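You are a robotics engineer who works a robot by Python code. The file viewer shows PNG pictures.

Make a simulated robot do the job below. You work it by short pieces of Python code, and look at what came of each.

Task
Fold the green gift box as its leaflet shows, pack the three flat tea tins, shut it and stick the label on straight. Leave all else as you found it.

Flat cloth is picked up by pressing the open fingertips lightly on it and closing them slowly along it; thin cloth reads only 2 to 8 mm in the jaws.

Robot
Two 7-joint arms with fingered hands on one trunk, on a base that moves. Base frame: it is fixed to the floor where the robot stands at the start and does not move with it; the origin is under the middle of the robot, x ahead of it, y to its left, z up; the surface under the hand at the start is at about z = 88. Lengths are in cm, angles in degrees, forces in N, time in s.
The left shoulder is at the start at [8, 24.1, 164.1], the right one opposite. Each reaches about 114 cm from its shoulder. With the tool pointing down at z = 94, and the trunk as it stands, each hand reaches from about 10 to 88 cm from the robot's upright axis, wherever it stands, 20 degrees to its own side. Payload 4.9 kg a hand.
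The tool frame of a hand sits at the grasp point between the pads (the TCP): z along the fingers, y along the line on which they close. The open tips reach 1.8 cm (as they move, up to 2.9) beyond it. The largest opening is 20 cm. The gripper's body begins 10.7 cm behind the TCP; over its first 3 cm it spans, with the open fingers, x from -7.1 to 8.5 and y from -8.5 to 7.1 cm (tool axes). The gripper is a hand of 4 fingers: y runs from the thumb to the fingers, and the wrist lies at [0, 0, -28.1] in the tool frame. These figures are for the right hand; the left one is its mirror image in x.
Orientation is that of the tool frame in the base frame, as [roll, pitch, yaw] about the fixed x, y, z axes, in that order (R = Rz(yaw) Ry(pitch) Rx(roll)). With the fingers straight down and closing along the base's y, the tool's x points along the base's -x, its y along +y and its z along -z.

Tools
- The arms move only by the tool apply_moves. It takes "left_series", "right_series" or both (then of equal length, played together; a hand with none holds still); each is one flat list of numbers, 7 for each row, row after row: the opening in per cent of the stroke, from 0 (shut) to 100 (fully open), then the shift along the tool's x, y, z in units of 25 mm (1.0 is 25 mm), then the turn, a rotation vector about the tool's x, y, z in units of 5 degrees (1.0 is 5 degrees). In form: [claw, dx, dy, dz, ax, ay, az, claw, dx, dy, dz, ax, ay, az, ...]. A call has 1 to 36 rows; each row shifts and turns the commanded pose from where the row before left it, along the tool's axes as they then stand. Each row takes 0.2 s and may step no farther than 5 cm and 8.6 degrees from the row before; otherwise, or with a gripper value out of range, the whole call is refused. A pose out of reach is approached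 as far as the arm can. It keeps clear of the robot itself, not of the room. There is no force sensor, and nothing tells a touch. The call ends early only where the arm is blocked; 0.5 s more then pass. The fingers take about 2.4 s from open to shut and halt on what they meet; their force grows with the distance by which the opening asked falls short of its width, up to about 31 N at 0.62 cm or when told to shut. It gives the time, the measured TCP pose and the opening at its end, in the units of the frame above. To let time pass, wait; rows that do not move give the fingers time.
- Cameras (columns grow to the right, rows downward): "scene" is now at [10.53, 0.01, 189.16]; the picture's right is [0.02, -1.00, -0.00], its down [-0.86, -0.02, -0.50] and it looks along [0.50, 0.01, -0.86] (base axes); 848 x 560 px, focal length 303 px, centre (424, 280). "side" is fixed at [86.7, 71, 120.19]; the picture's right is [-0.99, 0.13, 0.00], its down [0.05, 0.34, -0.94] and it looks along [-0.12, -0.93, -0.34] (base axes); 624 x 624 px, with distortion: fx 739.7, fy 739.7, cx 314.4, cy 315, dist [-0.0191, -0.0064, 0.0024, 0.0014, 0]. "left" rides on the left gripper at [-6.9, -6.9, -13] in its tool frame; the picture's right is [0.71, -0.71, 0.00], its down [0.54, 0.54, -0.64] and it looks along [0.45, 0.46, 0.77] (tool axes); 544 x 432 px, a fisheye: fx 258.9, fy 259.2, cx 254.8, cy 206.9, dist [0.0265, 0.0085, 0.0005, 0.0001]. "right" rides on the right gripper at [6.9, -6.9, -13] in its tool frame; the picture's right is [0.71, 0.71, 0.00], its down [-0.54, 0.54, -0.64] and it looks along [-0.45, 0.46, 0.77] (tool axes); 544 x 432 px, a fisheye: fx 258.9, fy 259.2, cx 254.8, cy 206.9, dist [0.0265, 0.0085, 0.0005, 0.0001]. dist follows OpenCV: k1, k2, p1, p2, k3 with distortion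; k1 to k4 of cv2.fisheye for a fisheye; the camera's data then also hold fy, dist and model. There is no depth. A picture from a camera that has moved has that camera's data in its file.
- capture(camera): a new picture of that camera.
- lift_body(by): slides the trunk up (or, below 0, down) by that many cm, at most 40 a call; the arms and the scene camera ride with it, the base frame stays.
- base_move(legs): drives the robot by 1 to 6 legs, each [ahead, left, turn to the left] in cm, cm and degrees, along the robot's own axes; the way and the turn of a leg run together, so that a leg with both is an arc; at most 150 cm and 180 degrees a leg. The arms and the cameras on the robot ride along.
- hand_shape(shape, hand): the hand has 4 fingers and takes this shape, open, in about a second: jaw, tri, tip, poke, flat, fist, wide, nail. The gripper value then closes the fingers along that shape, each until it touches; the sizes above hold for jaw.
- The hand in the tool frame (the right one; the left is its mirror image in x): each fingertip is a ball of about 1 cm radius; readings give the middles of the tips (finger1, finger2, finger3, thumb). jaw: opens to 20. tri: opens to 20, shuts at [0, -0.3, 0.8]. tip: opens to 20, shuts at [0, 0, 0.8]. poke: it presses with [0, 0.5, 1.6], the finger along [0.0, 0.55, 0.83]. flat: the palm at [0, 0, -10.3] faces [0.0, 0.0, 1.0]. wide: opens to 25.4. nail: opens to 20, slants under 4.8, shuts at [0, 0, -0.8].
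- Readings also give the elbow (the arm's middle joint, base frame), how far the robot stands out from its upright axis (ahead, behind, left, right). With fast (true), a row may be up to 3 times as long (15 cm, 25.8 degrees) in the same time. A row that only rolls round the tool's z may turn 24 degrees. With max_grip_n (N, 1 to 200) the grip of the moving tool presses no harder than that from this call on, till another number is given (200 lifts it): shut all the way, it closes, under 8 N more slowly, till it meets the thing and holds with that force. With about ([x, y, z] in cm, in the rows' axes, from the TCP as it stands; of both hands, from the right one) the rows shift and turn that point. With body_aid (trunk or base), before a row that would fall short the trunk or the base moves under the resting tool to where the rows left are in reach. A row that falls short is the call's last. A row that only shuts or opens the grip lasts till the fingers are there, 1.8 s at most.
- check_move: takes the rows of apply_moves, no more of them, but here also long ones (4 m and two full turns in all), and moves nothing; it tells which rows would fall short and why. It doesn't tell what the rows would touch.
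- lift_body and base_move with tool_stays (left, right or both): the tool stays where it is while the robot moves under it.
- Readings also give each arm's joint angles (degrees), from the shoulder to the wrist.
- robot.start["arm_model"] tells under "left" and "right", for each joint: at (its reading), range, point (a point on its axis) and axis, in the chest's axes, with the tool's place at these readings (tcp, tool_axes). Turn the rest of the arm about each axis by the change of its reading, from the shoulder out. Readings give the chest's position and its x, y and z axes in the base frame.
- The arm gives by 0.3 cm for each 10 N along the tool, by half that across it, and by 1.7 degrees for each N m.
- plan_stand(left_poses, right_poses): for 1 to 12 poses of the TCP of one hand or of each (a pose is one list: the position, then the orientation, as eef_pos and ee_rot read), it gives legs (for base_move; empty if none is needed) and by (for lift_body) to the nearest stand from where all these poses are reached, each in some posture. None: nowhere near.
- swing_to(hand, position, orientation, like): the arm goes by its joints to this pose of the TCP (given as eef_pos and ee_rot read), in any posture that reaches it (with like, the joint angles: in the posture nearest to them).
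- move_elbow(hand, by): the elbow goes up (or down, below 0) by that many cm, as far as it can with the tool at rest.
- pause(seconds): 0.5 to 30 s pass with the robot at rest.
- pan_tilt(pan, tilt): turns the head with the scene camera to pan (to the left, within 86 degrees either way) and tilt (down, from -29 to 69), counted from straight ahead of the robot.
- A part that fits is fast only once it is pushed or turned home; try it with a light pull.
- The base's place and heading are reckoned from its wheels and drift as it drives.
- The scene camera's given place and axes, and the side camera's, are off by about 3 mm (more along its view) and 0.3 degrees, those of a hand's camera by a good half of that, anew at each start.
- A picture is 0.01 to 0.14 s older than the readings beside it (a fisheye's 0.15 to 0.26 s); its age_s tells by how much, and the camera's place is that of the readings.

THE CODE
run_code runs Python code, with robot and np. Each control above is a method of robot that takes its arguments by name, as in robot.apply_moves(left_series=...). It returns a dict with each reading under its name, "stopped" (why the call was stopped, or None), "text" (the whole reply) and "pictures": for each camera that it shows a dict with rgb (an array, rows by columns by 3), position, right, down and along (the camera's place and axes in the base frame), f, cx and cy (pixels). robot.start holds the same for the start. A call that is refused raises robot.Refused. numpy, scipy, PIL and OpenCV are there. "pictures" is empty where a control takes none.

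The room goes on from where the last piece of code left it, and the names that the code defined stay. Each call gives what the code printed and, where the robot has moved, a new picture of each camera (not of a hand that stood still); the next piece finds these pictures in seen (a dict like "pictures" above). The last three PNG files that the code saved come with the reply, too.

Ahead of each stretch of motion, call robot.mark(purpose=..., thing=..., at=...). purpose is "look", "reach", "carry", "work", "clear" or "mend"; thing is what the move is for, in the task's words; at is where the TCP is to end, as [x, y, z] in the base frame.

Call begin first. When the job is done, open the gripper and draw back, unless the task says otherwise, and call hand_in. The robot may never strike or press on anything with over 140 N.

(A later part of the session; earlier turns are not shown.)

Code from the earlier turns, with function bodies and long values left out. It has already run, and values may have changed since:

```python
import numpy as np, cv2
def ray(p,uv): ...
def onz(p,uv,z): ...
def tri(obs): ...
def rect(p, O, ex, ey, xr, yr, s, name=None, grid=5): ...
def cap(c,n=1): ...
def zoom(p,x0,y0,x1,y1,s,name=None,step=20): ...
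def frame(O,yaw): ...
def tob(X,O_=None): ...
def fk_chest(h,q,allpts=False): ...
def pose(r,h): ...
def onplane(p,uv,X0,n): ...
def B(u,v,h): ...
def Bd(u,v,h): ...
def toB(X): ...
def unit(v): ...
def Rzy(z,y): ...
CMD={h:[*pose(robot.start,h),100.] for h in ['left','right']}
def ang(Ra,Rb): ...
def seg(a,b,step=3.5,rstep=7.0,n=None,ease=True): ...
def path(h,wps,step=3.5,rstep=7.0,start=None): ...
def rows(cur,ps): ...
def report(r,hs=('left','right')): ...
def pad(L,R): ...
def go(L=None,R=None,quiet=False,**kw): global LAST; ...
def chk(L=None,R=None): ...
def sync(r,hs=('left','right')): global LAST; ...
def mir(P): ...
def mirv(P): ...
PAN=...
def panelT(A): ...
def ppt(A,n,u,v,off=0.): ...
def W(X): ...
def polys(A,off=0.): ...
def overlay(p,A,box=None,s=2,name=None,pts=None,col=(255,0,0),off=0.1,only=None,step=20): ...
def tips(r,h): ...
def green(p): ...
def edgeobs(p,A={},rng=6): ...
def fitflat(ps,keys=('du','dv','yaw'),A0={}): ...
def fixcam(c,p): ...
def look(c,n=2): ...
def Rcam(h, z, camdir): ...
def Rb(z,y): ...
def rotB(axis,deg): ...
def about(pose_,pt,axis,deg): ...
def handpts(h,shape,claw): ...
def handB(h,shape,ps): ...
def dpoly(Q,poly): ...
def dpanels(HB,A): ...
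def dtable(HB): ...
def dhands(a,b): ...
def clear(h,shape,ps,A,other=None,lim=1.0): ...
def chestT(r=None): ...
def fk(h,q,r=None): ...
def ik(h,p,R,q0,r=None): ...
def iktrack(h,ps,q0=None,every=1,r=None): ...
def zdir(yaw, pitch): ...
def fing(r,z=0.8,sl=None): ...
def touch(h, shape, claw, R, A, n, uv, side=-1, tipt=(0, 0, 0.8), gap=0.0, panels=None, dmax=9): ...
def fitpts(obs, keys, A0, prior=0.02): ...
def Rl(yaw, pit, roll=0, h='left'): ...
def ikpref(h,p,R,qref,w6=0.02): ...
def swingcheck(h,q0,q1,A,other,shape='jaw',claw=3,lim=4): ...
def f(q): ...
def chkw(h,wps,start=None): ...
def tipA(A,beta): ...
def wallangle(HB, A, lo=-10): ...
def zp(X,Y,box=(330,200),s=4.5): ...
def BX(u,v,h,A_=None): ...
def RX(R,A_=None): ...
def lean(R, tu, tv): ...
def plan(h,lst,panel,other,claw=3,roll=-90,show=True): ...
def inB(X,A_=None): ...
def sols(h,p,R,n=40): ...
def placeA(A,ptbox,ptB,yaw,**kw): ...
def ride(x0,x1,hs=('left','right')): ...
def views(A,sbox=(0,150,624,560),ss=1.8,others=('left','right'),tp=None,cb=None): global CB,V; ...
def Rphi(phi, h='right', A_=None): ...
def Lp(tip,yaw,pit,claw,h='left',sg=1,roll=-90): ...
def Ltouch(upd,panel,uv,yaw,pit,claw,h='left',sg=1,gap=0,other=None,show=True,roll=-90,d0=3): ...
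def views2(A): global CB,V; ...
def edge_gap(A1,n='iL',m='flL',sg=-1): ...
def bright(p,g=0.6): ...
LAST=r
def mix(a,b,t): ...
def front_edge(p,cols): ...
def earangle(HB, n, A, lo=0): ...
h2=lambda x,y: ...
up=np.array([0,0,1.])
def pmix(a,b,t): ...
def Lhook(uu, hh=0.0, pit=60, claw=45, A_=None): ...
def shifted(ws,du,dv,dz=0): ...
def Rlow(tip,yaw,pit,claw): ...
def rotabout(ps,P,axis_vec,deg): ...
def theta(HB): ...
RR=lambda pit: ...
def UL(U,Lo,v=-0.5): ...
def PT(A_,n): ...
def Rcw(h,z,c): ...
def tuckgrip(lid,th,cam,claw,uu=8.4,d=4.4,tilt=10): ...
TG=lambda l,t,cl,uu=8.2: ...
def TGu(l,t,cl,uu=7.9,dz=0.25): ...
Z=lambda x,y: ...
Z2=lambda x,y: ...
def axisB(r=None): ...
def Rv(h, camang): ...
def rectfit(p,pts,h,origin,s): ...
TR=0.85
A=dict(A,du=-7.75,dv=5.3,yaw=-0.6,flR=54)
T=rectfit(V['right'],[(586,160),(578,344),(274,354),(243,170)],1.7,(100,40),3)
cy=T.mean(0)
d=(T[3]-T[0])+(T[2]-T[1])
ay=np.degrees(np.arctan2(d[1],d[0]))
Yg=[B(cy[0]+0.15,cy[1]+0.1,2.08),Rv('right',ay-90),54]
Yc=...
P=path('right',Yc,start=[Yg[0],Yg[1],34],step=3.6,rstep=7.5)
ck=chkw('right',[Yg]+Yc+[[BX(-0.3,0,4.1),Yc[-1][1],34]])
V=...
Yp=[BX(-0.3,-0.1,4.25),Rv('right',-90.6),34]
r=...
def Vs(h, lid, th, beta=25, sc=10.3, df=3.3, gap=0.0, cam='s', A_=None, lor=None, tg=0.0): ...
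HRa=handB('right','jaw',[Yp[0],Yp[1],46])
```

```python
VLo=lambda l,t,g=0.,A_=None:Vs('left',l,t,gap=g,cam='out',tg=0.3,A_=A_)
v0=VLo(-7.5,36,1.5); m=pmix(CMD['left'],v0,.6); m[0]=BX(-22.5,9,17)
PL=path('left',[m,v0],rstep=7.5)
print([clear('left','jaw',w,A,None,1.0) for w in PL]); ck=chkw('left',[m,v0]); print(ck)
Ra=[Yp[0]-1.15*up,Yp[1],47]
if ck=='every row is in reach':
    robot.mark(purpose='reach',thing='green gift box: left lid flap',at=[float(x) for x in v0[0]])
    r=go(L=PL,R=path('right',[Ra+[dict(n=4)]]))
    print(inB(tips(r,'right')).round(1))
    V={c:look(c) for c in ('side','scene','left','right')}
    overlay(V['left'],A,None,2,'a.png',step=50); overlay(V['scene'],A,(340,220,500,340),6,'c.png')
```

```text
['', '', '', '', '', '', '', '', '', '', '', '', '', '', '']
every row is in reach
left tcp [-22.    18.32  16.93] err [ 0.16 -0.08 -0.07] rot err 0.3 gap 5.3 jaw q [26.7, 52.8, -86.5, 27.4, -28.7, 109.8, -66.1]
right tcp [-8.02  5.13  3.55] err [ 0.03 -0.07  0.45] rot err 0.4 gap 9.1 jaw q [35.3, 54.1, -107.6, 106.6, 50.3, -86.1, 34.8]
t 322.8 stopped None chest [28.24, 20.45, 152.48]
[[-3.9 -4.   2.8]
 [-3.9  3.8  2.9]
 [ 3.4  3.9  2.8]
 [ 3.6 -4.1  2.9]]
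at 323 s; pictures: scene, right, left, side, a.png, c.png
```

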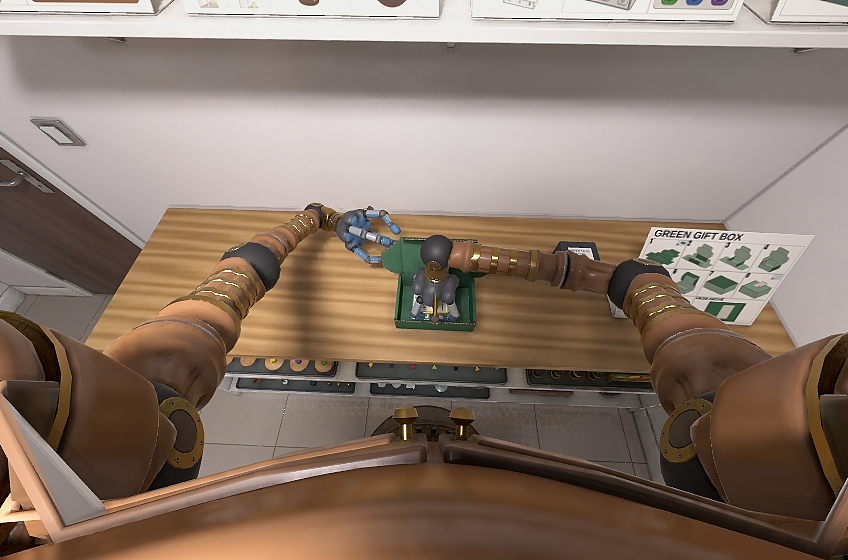

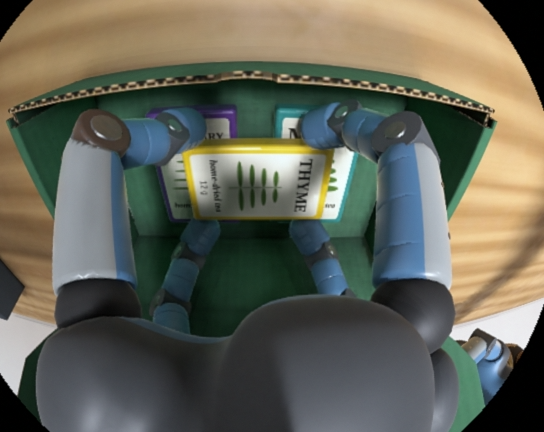

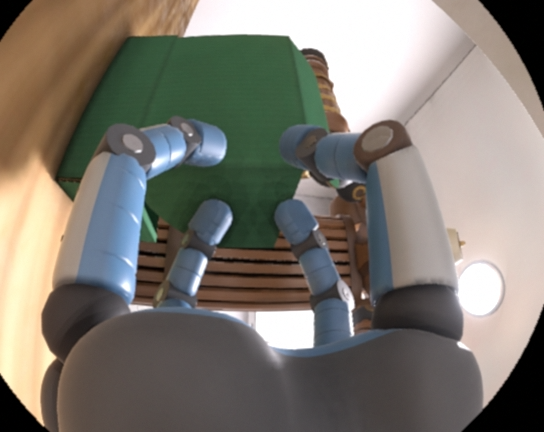

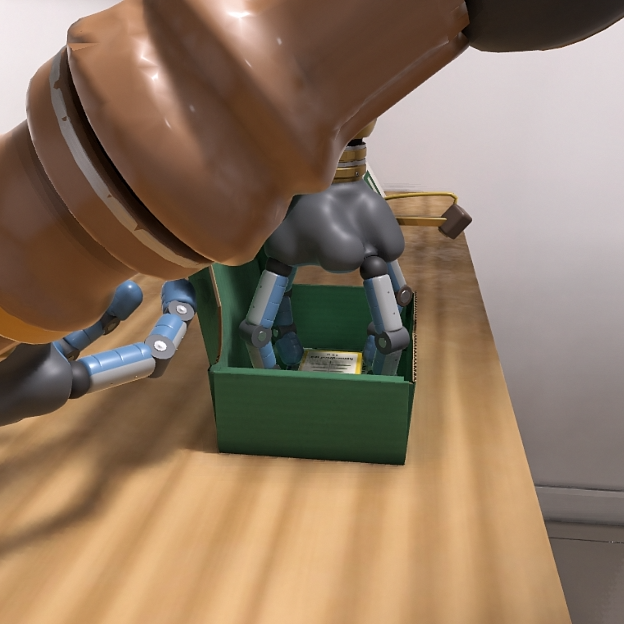

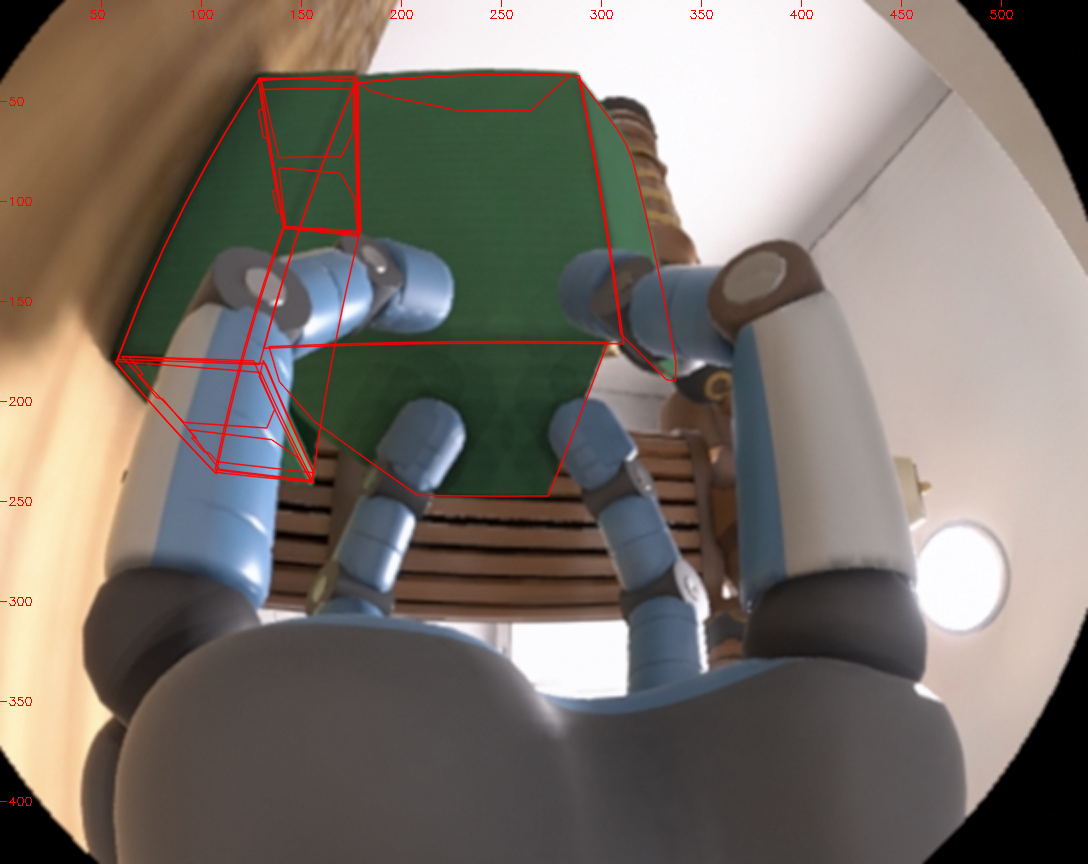

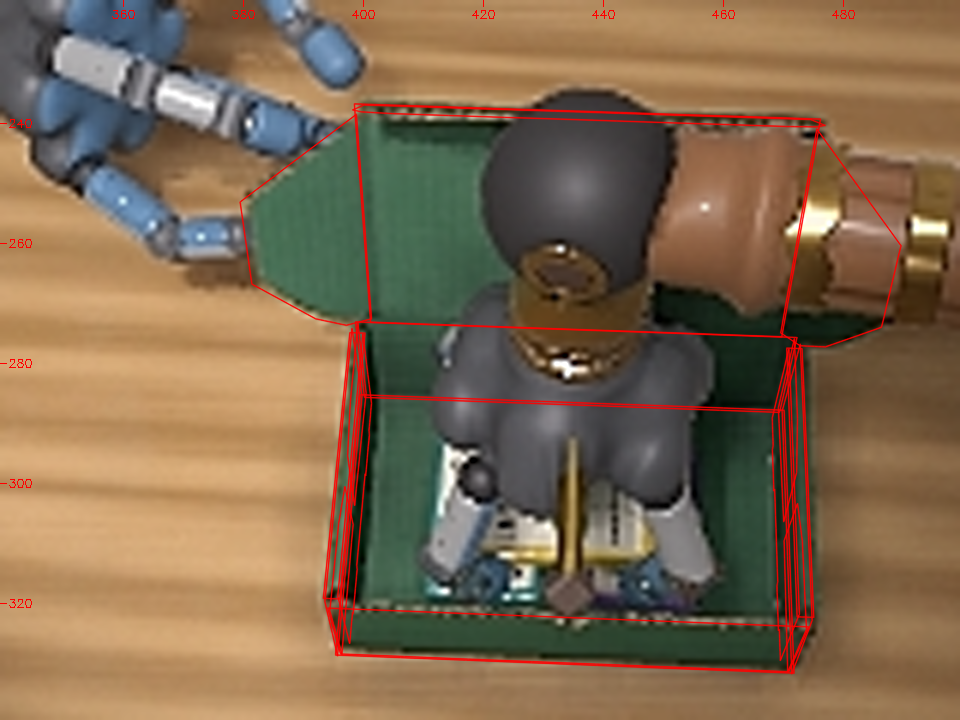

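```python
F=[VLo(-7.5,t) for t in (36,50,64,78,92,104,114)]
robot.mark(purpose='work',thing='green gift box: left lid flap',at=[float(x) for x in F[-1][0]])
r=go(L=path('left',F,step=1.6))
print(inB(tips(r,'left')).round(1),r['left_fingertips'])
A2=dict(A,flL=110)
V={c:look(c) for c in ('side','scene','left','right')}
overlay(V['left'],A2,None,2,'a.png',step=50); overlay(V['scene'],A2,(340,220,500,340),6,'c.png')
```

```text
left tcp [-17.56  14.95  17.57] err [ 0.07 -0.01 -0.12] rot err 0.4 gap 5.34 jaw q [36.9, 49.3, -89.5, 48.6, -31.9, 98.5, -59.2]
t 324.7 stopped None chest [28.25, 20.44, 152.48]
[[ -8.1  10.9  14.6]
 [-10.4   6.3  15.7]
 [-10.3   7.4  20.7]
 [ -8.1  11.9  19.6]] [[-3.61, 0.04, 0.77], [0.16, 3.71, 0.79], [3.68, 0.01, 0.8], [-0.01, -3.55, 0.83]]
at 325 s; pictures: scene, left, side, a.png, c.png
```

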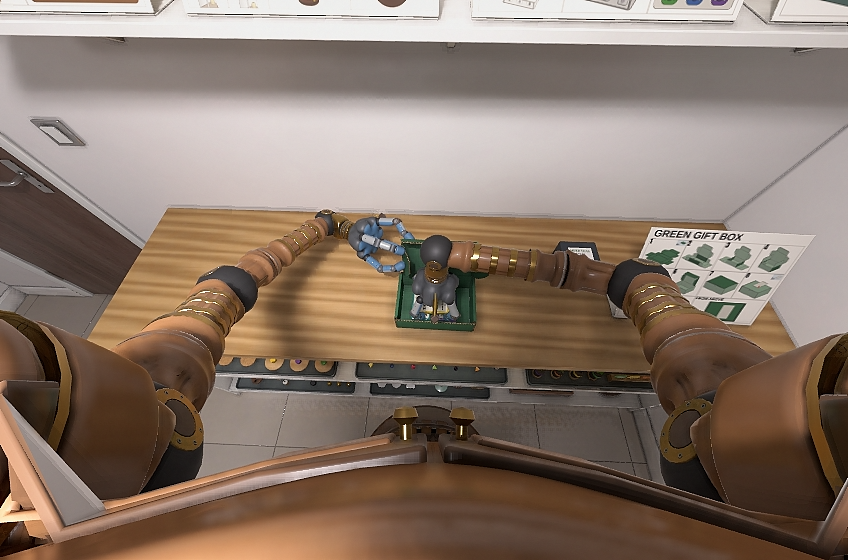

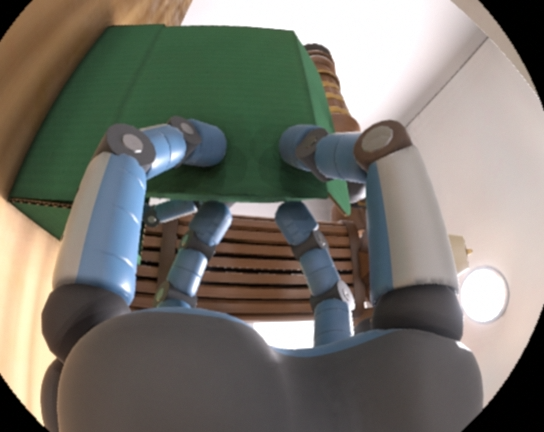

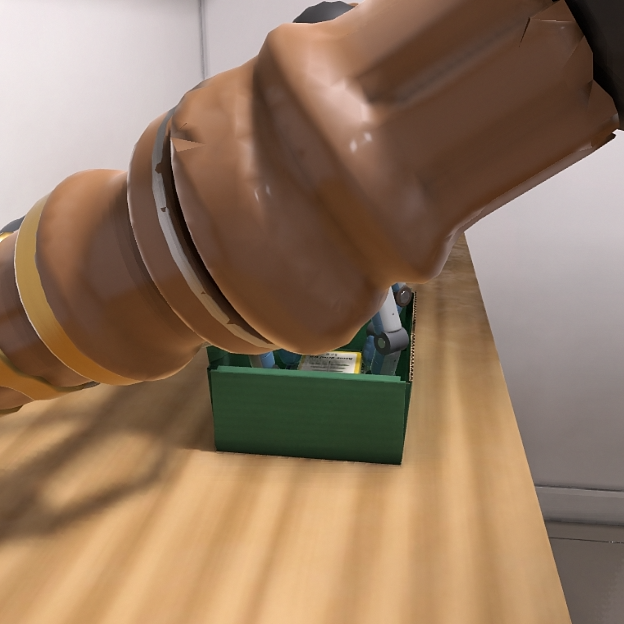

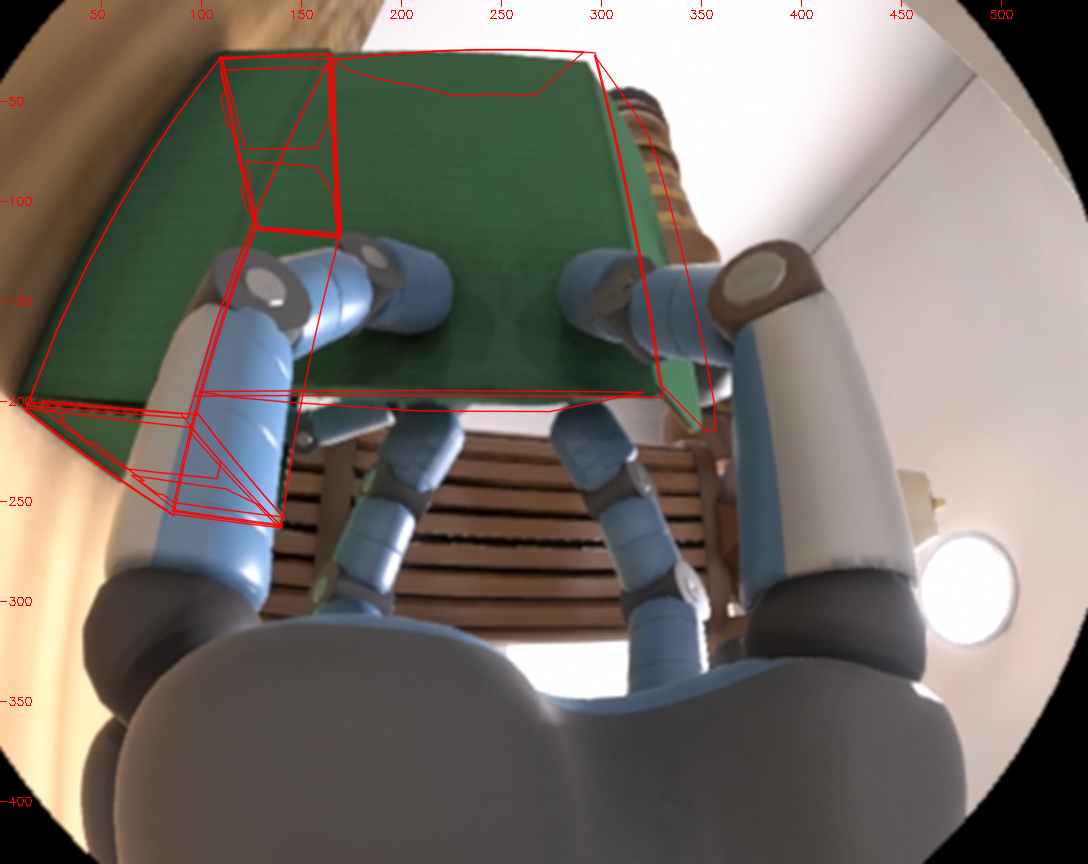

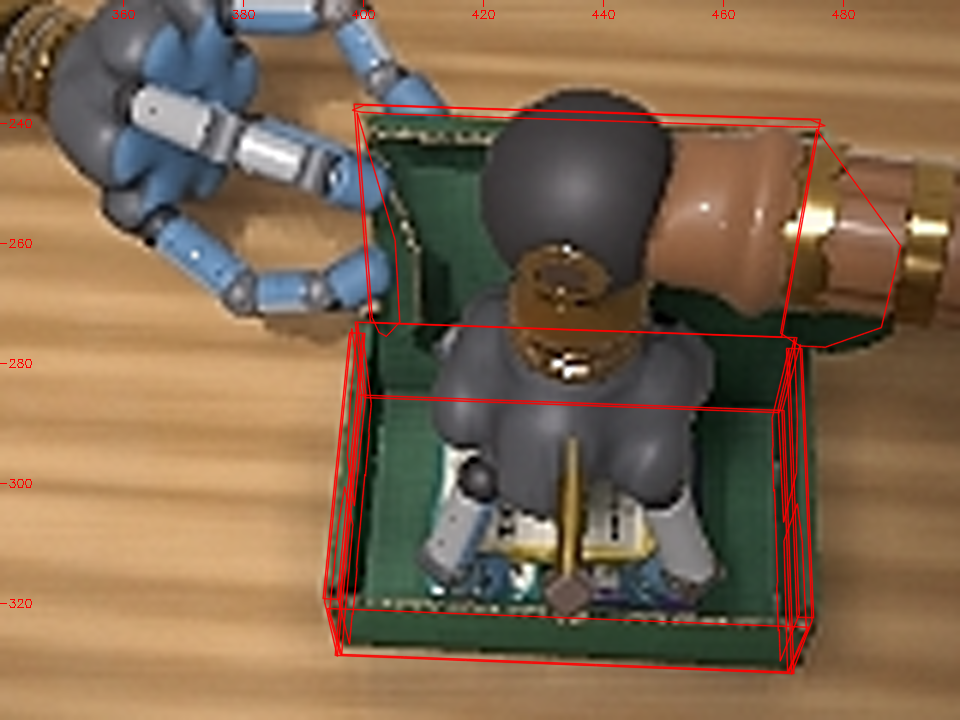

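```python
A=dict(A,du=-7.55,dv=5.45,yaw=-1.2,flL=56,lid=-7)
ub=RX(np.eye(3))@Bd(1,0,0); vb=RX(np.eye(3))@Bd(0,1,0)
VRo=lambda l,t,g=0.,A_=None:Vs('right',l,t,gap=g,cam='s',tg=0.3,A_=A_)
Lb=[VLo(-7,t) for t in (95,75)]+[VLo(-7,56,0.8)]
w0=VRo(-7,54,1.0)
r1=[BX(-0.3,-0.6,7.5),Yp[1],46]; r2=[BX(1,-2.2,11),Yp[1],36]; r3=[BX(11,-4.5,13),pmix([0*up,Yp[1],0],w0,.12)[1],26]; r4=[BX(21,0,15.5),pmix([0*up,Yp[1],0],w0,.45)[1],25]; r5=[BX(20.5,9,17),pmix([0*up,Yp[1],0],w0,.8)[1],25]
PR=path('right',[r1,r2,r3,r4,r5,w0],rstep=7.5,step=3.8)
print(len(PR),[clear('right','jaw',w,A,None,1.0) for w in PR])
print(chkw('right',[r1,r2,r3,r4,r5,w0]+[VRo(-7,100)]+[VRo(l,100) for l in (20,45,64)]))
q,e=iktrack('right',PR); print(q,e); print(toB(fk('right',q)[2][3]).round(0),toB(fk('right',q)[2][5]).round(0))
```

```text
23 ['', '', '', '', '', '', '', '', ' flR:0.5(f2p@16.9,28.0+)', ' flR:-1.3(f2p@16.7,25.0-)', ' flR:0.1(f2m@18.2,21.7-)', '', '', '', '', '', '', '', '', '', '', '', ' flR:0.8(thd@14.1,27.9-)']
every row is in reach
[  39.   47.  -76.   39.  137. -109.   30.] 0.0
[32. -9. 35.] [33. 28. 15.]
at 325 s; pictures: scene, side
```

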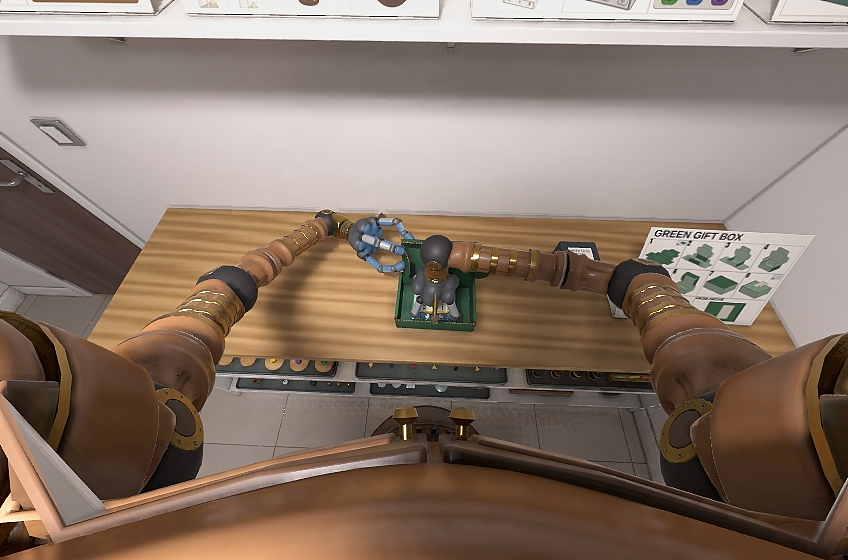

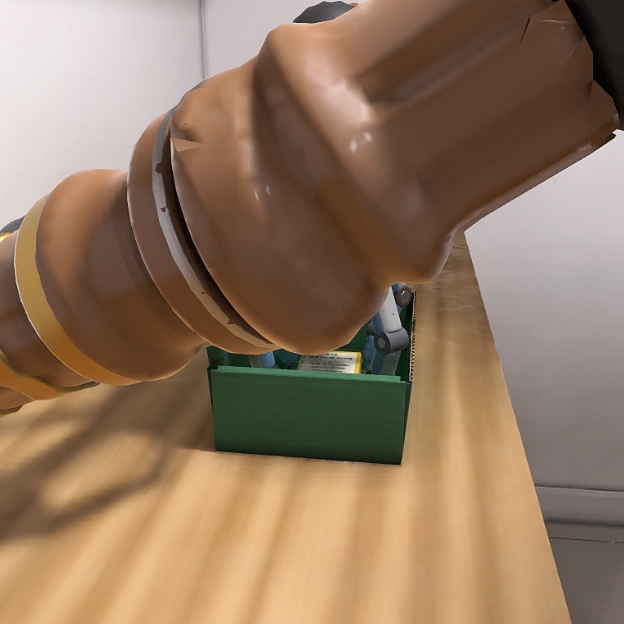

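```python
D=V['side']; Xb=onz(D,(208,266.5),88); print(toB(Xb).round(1)); print(toB(onplane(D,(206,222),Xb,Bd(1,0,0))).round(1))
r3=[BX(11,-5.2,13),r3[1],26]; r4=[BX(21.5,-2.5,15.5),pmix([0*up,Yp[1],0],w0,.42)[1],25]; r5=[BX(20.5,8.5,17.5),r5[1],25]
PR=path('right',[r1,r2,r3,r4,r5,w0],rstep=7.5,step=3.8)
cl=[clear('right','jaw',w,A,None,0.7) for w in PR]; print(cl); ck=chkw('right',[r1,r2,r3,r4,r5,w0]); print(ck)
print([toB(w[0]-28.1*w[1][:,2]).round(0).tolist() for w in PR[-9:]])
```

```text
[34.3 28.1  0. ]
[34.3 28.1  7. ]
['', '', '', '', '', '', '', '', ' flR:0.6(f2p@18.2,27.9+)', ' flR:-0.2(f2p@18.4,23.9-)', '', '', '', '', '', '', '', '', '', '', '', '']
every row is in reach
[[30.0, 22.0, 33.0], [32.0, 24.0, 30.0], [33.0, 26.0, 28.0], [35.0, 28.0, 26.0], [36.0, 29.0, 23.0], [35.0, 29.0, 21.0], [34.0, 29.0, 19.0], [33.0, 28.0, 17.0], [32.0, 28.0, 15.0]]
at 325 s; pictures: scene, side
```

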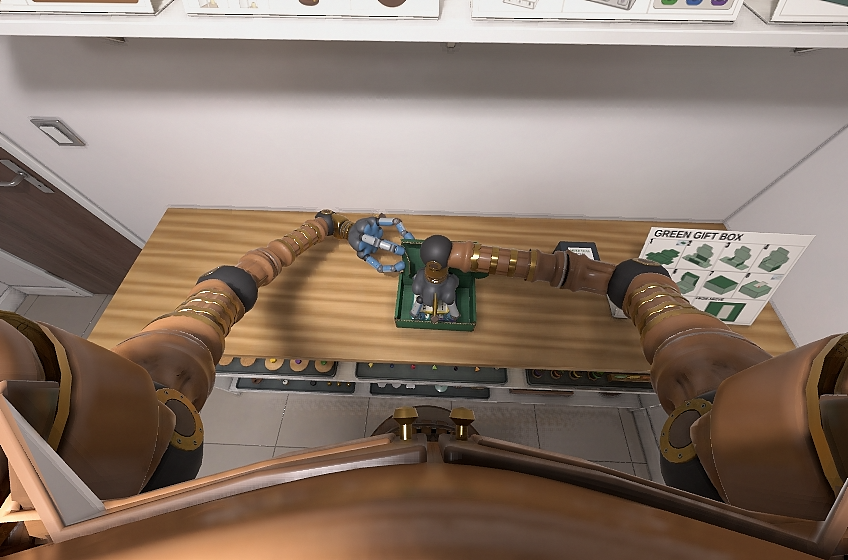

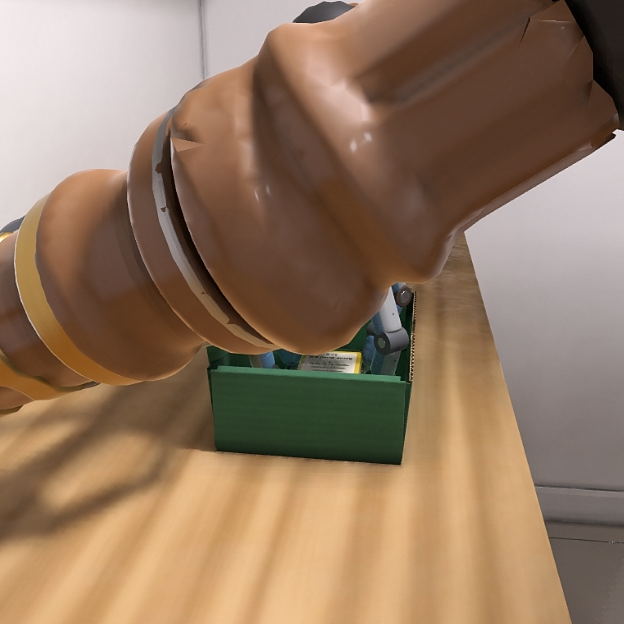

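```python
r3=[BX(11.5,-6.0,13),r3[1],26]; r4=[BX(22,-4,15.5),pmix([0*up,Yp[1],0],w0,.38)[1],25]
PR=path('right',[r1,r2,r3,r4,r5,w0],rstep=7.5,step=3.8)
cl=[clear('right','jaw',w,A,None,0.5) for w in PR]; print(cl)
robot.mark(purpose='clear',thing='green gift box: left lid flap',at=[float(x) for x in Lb[-1][0]])
r=go(L=path('left',Lb,step=2.0))
if all(c=='' for c in cl[:-1]):
    robot.mark(purpose='reach',thing='green gift box: right lid flap',at=[float(x) for x in w0[0]])
    r=go(R=path('right',[r1,r2,r3,r4,r5,w0],rstep=7.5,step=3.8))
    V={c:look(c) for c in ('side','scene','left','right')}
    overlay(V['left'],A,None,2,'a.png',step=50); overlay(V['right'],A,None,2,'b.png',step=50); overlay(V['scene'],A,(350,220,510,340),6,'c.png'); CB=((350,220),6)
```

```text
['', '', '', '', '', '', '', '', '', '', '', '', '', '', '', '', '', '', '', '', '', '', '']
left tcp [-21.15  16.83  17.32] err [-0.09 -0.   -0.06] rot err 0.2 gap 5.34 jaw q [32.1, 51.4, -87.4, 37.4, -31.1, 105.8, -63.3]
t 326.5 stopped None chest [28.26, 20.41, 152.49]
right tcp [ 6.54 16.38 17.34] err [-0.11 -0.1   0.  ] rot err 0.3 gap 7.85 jaw q [41.8, 46.0, -77.6, 43.7, 137.4, -107.1, 31.6]
t 332.3 stopped None chest [28.45, 20.06, 152.59]
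at 334 s; pictures: scene, right, left, side, a.png, b.png, c.png
```

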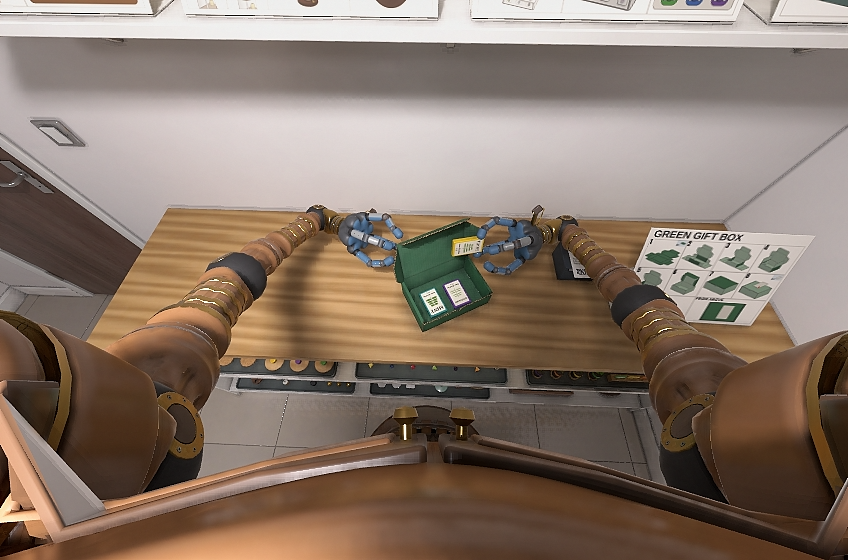

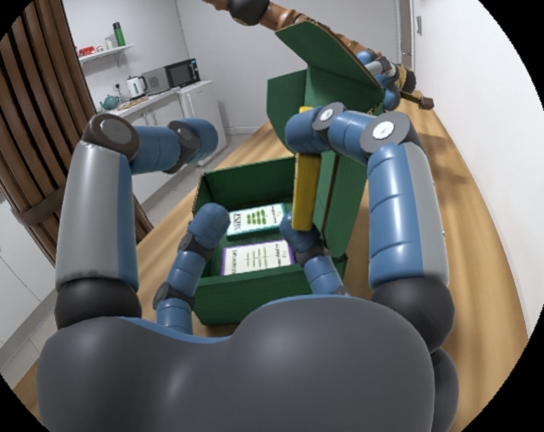

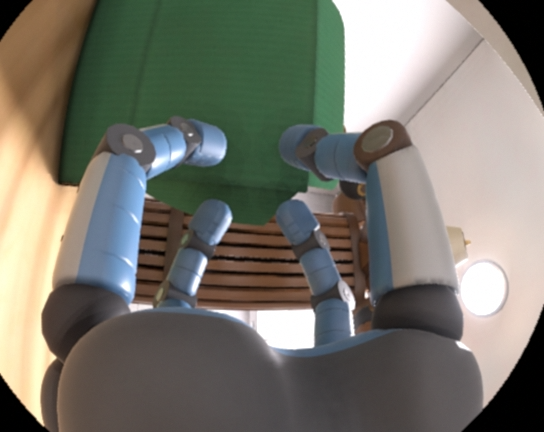

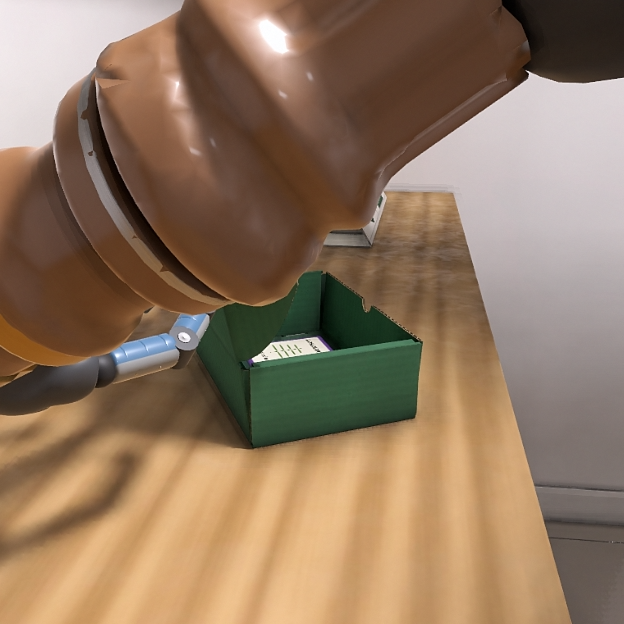

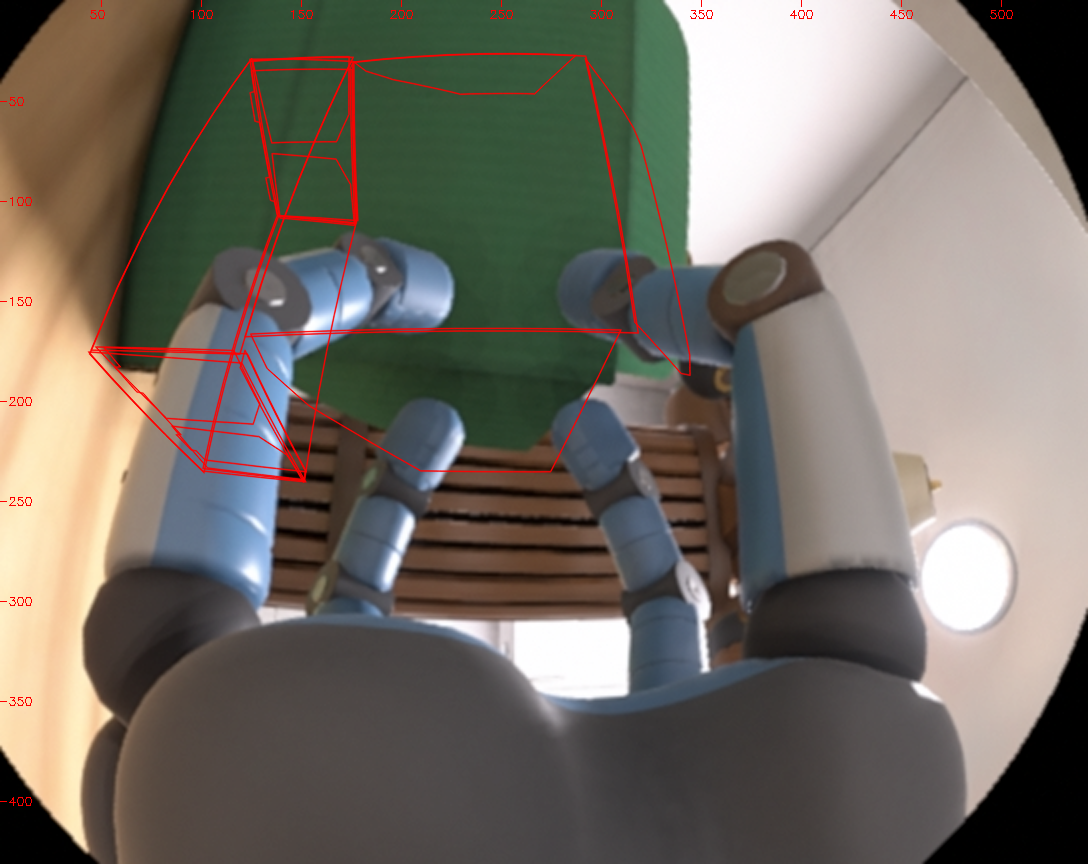

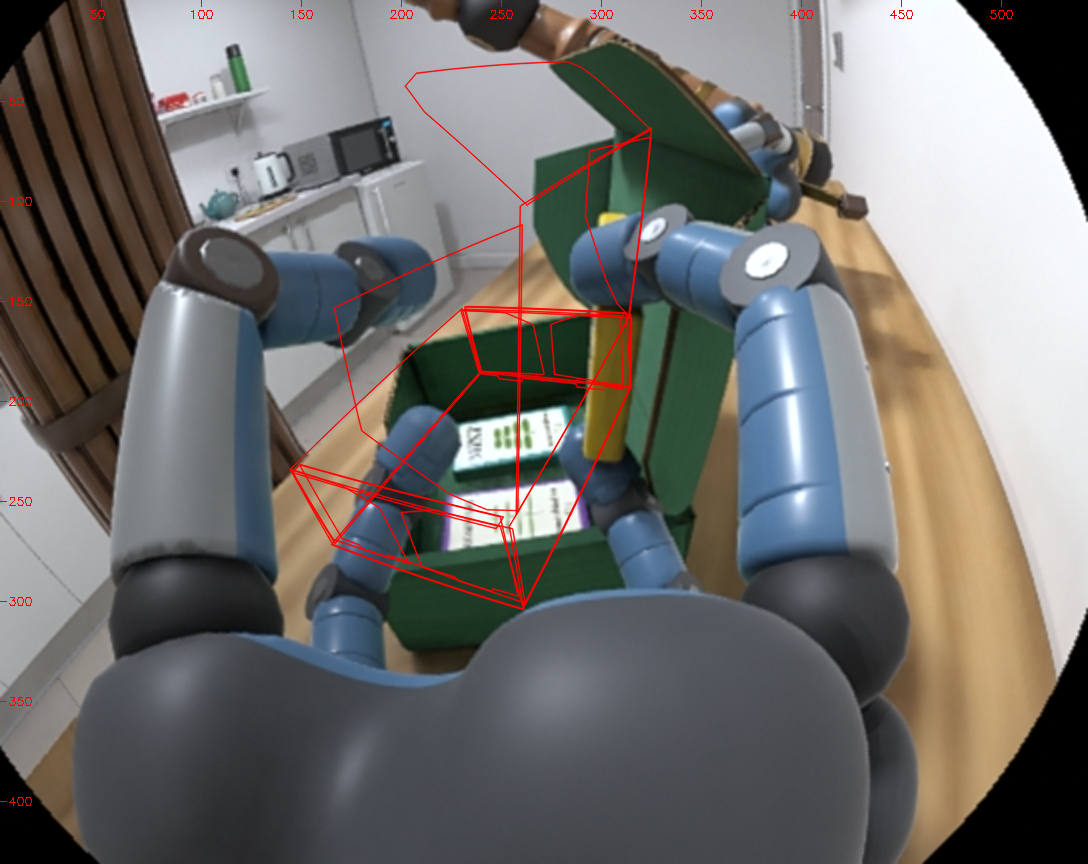

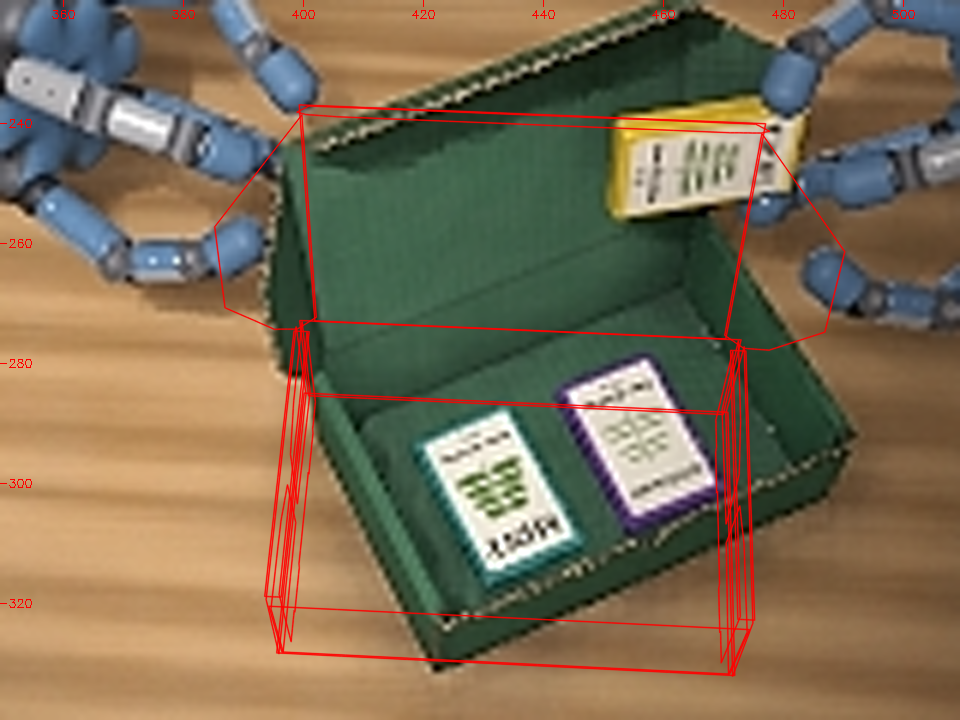

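```python
print(PAN.keys() if hasattr(PAN,'keys') else PAN)
for k,v in PAN.items(): print(k,v)
A1=dict(A,du=-4,dv=8.5,yaw=26)
V={c:look(c) for c in ('side','scene','left','right')}
CB=((350,220),6)
overlay(V['scene'],A1,(350,200,520,350),6,'c.png')
overlay(V['right'],None,None,2,'b.png',step=50); overlay(V['left'],None,None,2,'a.png',step=50)
print(LAST['right_fingertips'],LAST['right_finger_gap']); print(toB(tips(LAST,'right')).round(2)); print(toB(tips(LAST,'left')).round(2))
```

```text
dict_keys(['base', 'front', 'back', 'feR', 'feL', 'beR', 'beL', 'lid', 'flR', 'flL', 'tuck', 'sR', 'sL', 'pR', 'pL', 'iR', 'iL'])
base (None, None, None, [(-11.85, -7.7), (11.85, -7.7), (11.85, 7.7), (-11.85, 7.7)])
front ('base', (0, -7.7), (-1, 0), [(-11.6, -7.7), (11.6, -7.7), (11.6, -14.9), (-11.6, -14.9)])
back ('base', (0, 7.7), (1, 0), [(-11.6, 7.7), (11.6, 7.7), (11.6, 15.05), (-11.6, 15.05)])
feR ('front', (11.6, 0), (0, -1), [(11.6, -8.0), (18.8, -8.0), (18.8, -13.2), (16.3, -14.4), (11.6, -14.8)])
feL ('front', (-11.6, 0), (0, 1), [(-11.6, -8.0), (-18.8, -8.0), (-18.8, -13.2), (-16.3, -14.4), (-11.6, -14.8)])
beR ('back', (11.6, 0), (0, -1), [(11.6, 8.0), (18.8, 8.0), (18.8, 13.2), (16.3, 14.4), (11.6, 14.8)])
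beL ('back', (-11.6, 0), (0, 1), [(-11.6, 8.0), (-18.8, 8.0), (-18.8, 13.2), (-16.3, 14.4), (-11.6, 14.8)])
lid ('back', (0, 15.05), (1, 0), [(-10.8, 15.05), (10.8, 15.05), (10.8, 30.05), (-10.8, 30.05)])
flR ('lid', (10.8, 0), (0, -1), [(10.8, 15.3), (12.3, 15.7), (14, 17.2), (17.2, 21.6), (17.2, 27.1), (10.8, 29.4)])
flL ('lid', (-10.8, 0), (0, 1), [(-10.8, 15.3), (-12.3, 15.7), (-14, 17.2), (-17.2, 21.6), (-17.2, 27.1), (-10.8, 29.4)])
tuck ('lid', (0, 30.05), (1, 0), [(-10.35, 30.05), (10.35, 30.05), (10.35, 34.8), (9.8, 36.2), (8.4, 36.8), (-8.4, 36.8), (-9.8, 36.2), (-10.35, 34.8)])
sR ('base', (11.85, 0), (0, -1), [(11.85, -7.7), (19.2, -7.7), (19.2, 7.7), (11.85, 7.7)])
sL ('base', (-11.85, 0), (0, 1), [(-11.85, -7.7), (-19.2, -7.7), (-19.2, 7.7), (-11.85, 7.7)])
pR ('sR', (19.2, 0), (0, -1), [(19.2, -7.5), (20, -7.5), (20, 7.5), (19.2, 7.5)])
pL ('sL', (-19.2, 0), (0, 1), [(-19.2, -7.5), (-20, -7.5), (-20, 7.5), (-19.2, 7.5)])
iR ('pR', (20, 0), (0, -1), [(20, -7.4), (27.1, -7.1), (27.1, -5.4), (27.45, -5.3), (27.45, -2.8), (27.1, -2.7), (27.1, 2.7), (27.45, 2.8), (27.45, 5.3), (27.1, 5.4), (27.1, 7.1), (20, 7.4)])
iL ('pL', (-20, 0), (0, 1), [(-20, -7.4), (-27.1, -7.1), (-27.1, -5.4), (-27.45, -5.3), (-27.45, -2.8), (-27.1, -2.7), (-27.1, 2.7), (-27.45, 2.8), (-27.45, 5.3), (-27.1, 5.4), (-27.1, 7.1), (-20, 7.4)])
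[[4.45, -0.49, 0.6], [-0.48, 4.59, 0.65], [-3.86, -0.01, 0.48], [0.06, -4.5, 0.6]] 7.85
[[ 4.88 19.32 20.34]
 [ 4.77 18.08 13.38]
 [ 7.19 13.22 15.17]
 [ 7.26 13.92 21.09]]
[[-19.2   18.23  14.36]
 [-21.4   13.81  15.31]
 [-21.4   14.7   20.35]
 [-19.11  19.17  19.36]]
at 338 s; pictures: c.png, b.png, a.png
```

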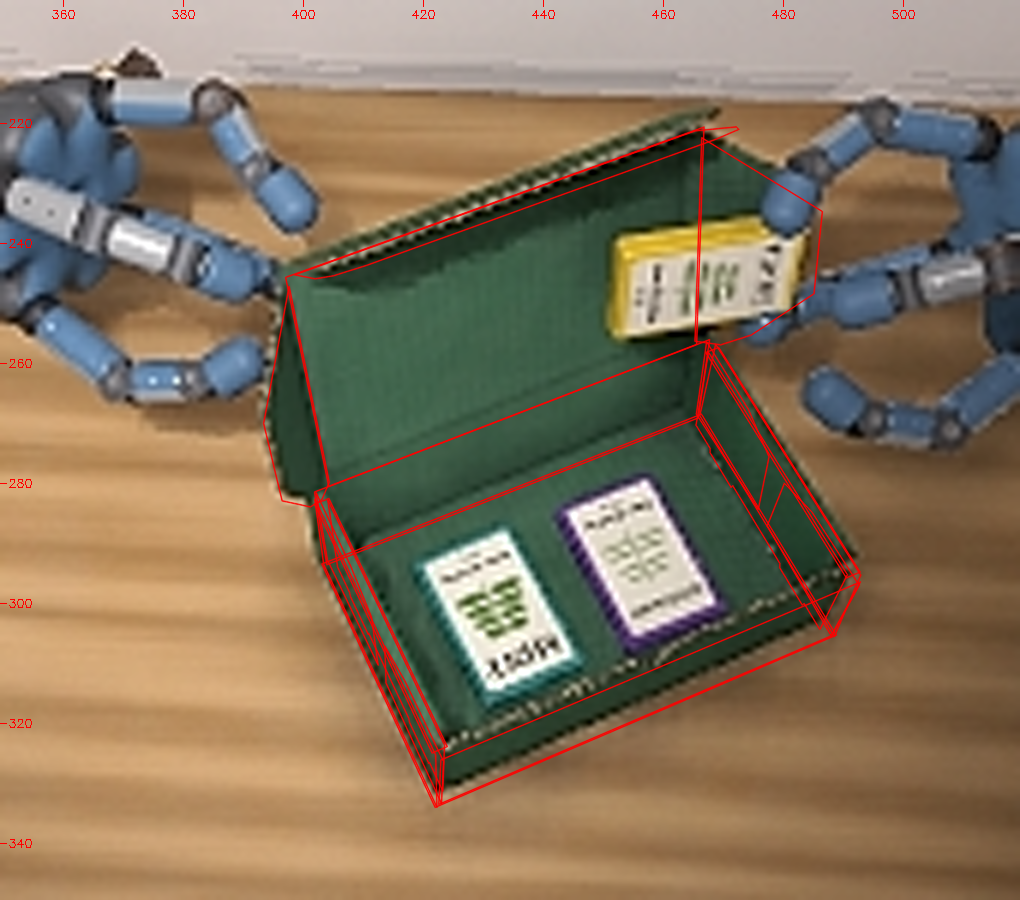

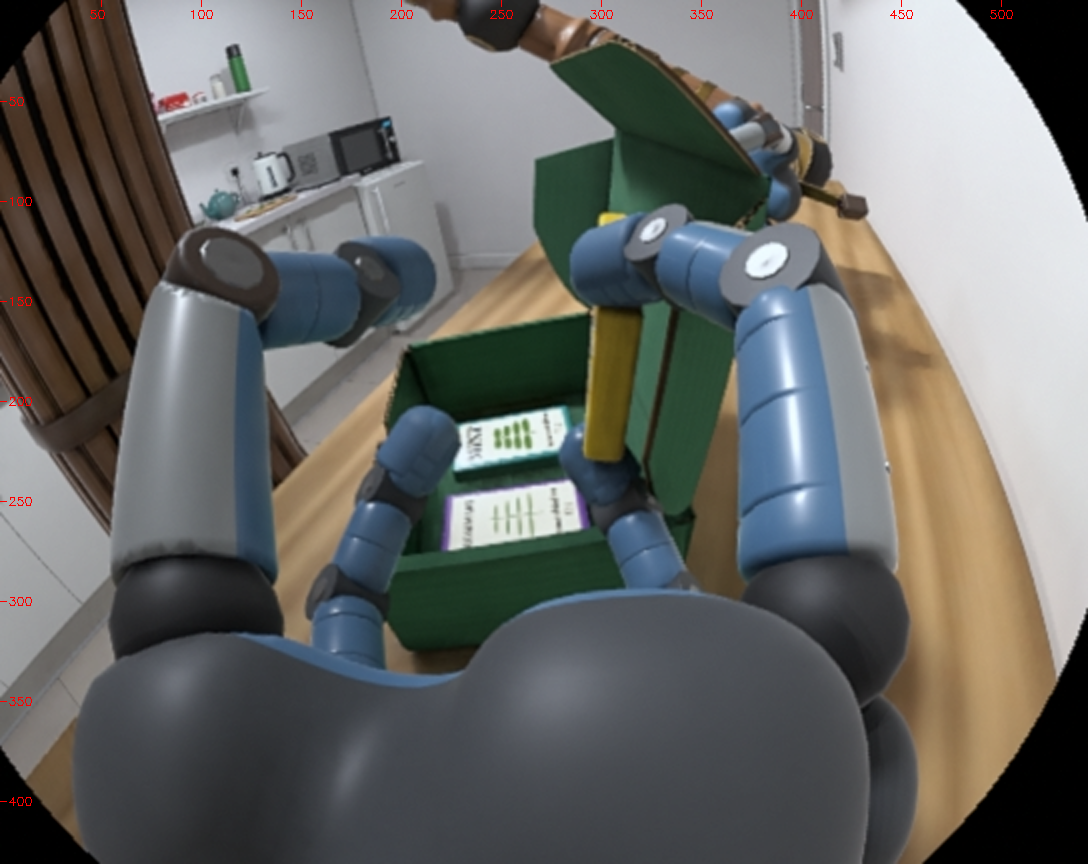

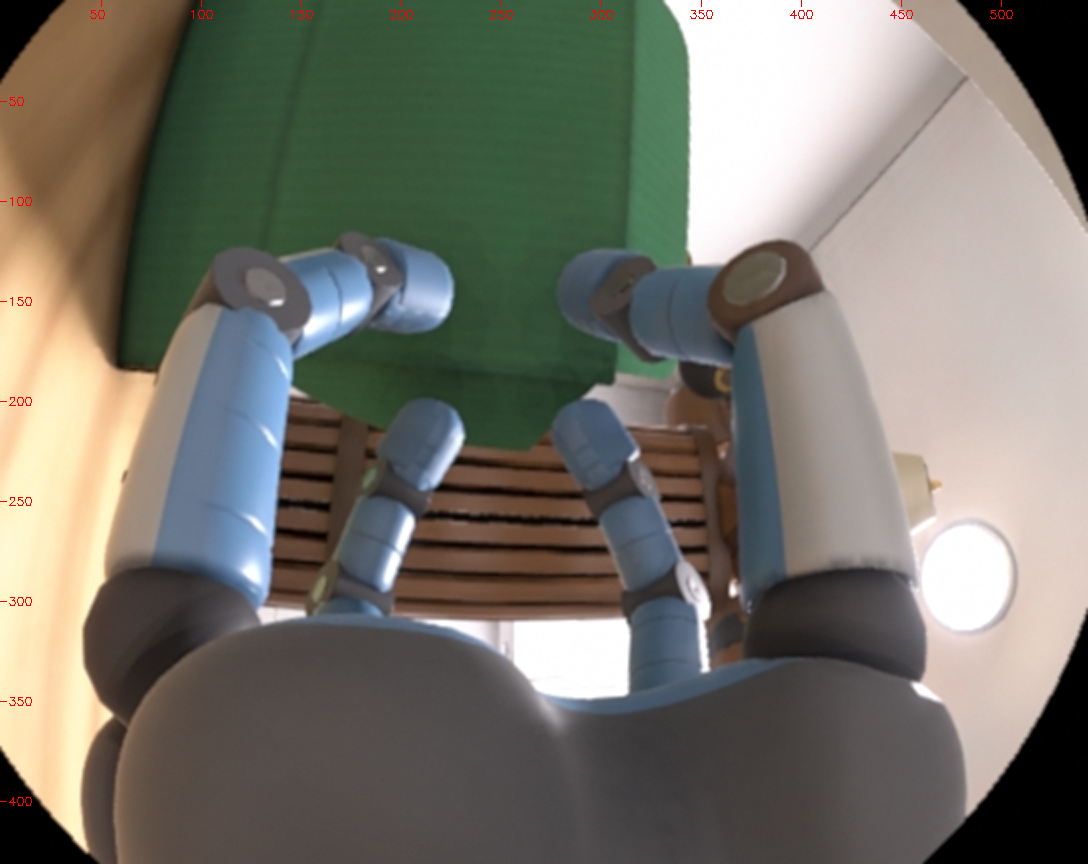

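```python
CB=((350,200),6); S=V['scene']
obs=[(S,'base',(-11.85,-7.7),zp(437,792,*CB)),(S,'front',(-11.6,-14.9),zp(446,745,*CB)),(S,'front',(11.6,-14.9),zp(848,557,*CB)),(S,'base',(11.85,-7.7),zp(828,617,*CB)),(S,'base',(11.05,7.6),zp(683,407,*CB)),(S,'lid',(10.8,30.05),zp(700,123,*CB)),(S,'lid',(-10.8,30.05),zp(283,268,*CB)),
 (V['right'],'lid',(10.8,30.05),h2(769,178)),(V['right'],'lid',(-10.8,30.05),h2(614,132)),(V['right'],'flL',(-17.2,27.1),h2(535,160)),(V['right'],'tuck',(-10.35,34.8),h2(551,66)),
 (V['left'],'base',(-11.85,7.7),h2(117,368)),(V['left'],'lid',(-10.8,30.05),h2(612,372)),(V['left'],'flL',(-17.2,27.1),h2(528,448))]
A=fitpts(obs,['du','dv','yaw','lid','flL','tuck','back'],A1); print(A)
overlay(S,A,(370,200,520,350),6.5,'c.png'); overlay(V['right'],A,(150,10,410,340),3,'b.png',step=50)
zoom(S,440,220,510,270,14,'a.png',10)
print(inB(tips(LAST,'right')).round(2))
```

```text
resid [ 0.2 -0.2 -0.2 -0.3  1.3  0.   0.5 -1.1 -0.5 -0.9 -0.4 -1.4  0.3  0.8
 -1.4  0.3 -1.9 -2.8 -1.5  0.2  5.9  6.   0.4 -4.1  0.   2.8 -1.7  0.5]
{'du': -4.19, 'dv': 9.6, 'yaw': 27.52, 'front': 87, 'back': 86.64, 'lid': -5.1, 'beL': 90, 'feL': 90, 'sL': 90, 'pL': 90, 'tuck': 45.79, 'flR': 54, 'iL': 90, 'flL': 52.97, 'sR': 90, 'pR': 90, 'iR': 90, 'feR': 90, 'beR': 90}
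[[12.53  4.43 20.34]
 [11.86  3.38 13.38]
 [11.77 -2.04 15.17]
 [12.15 -1.46 21.09]]
at 338 s; pictures: c.png, b.png, a.png
```

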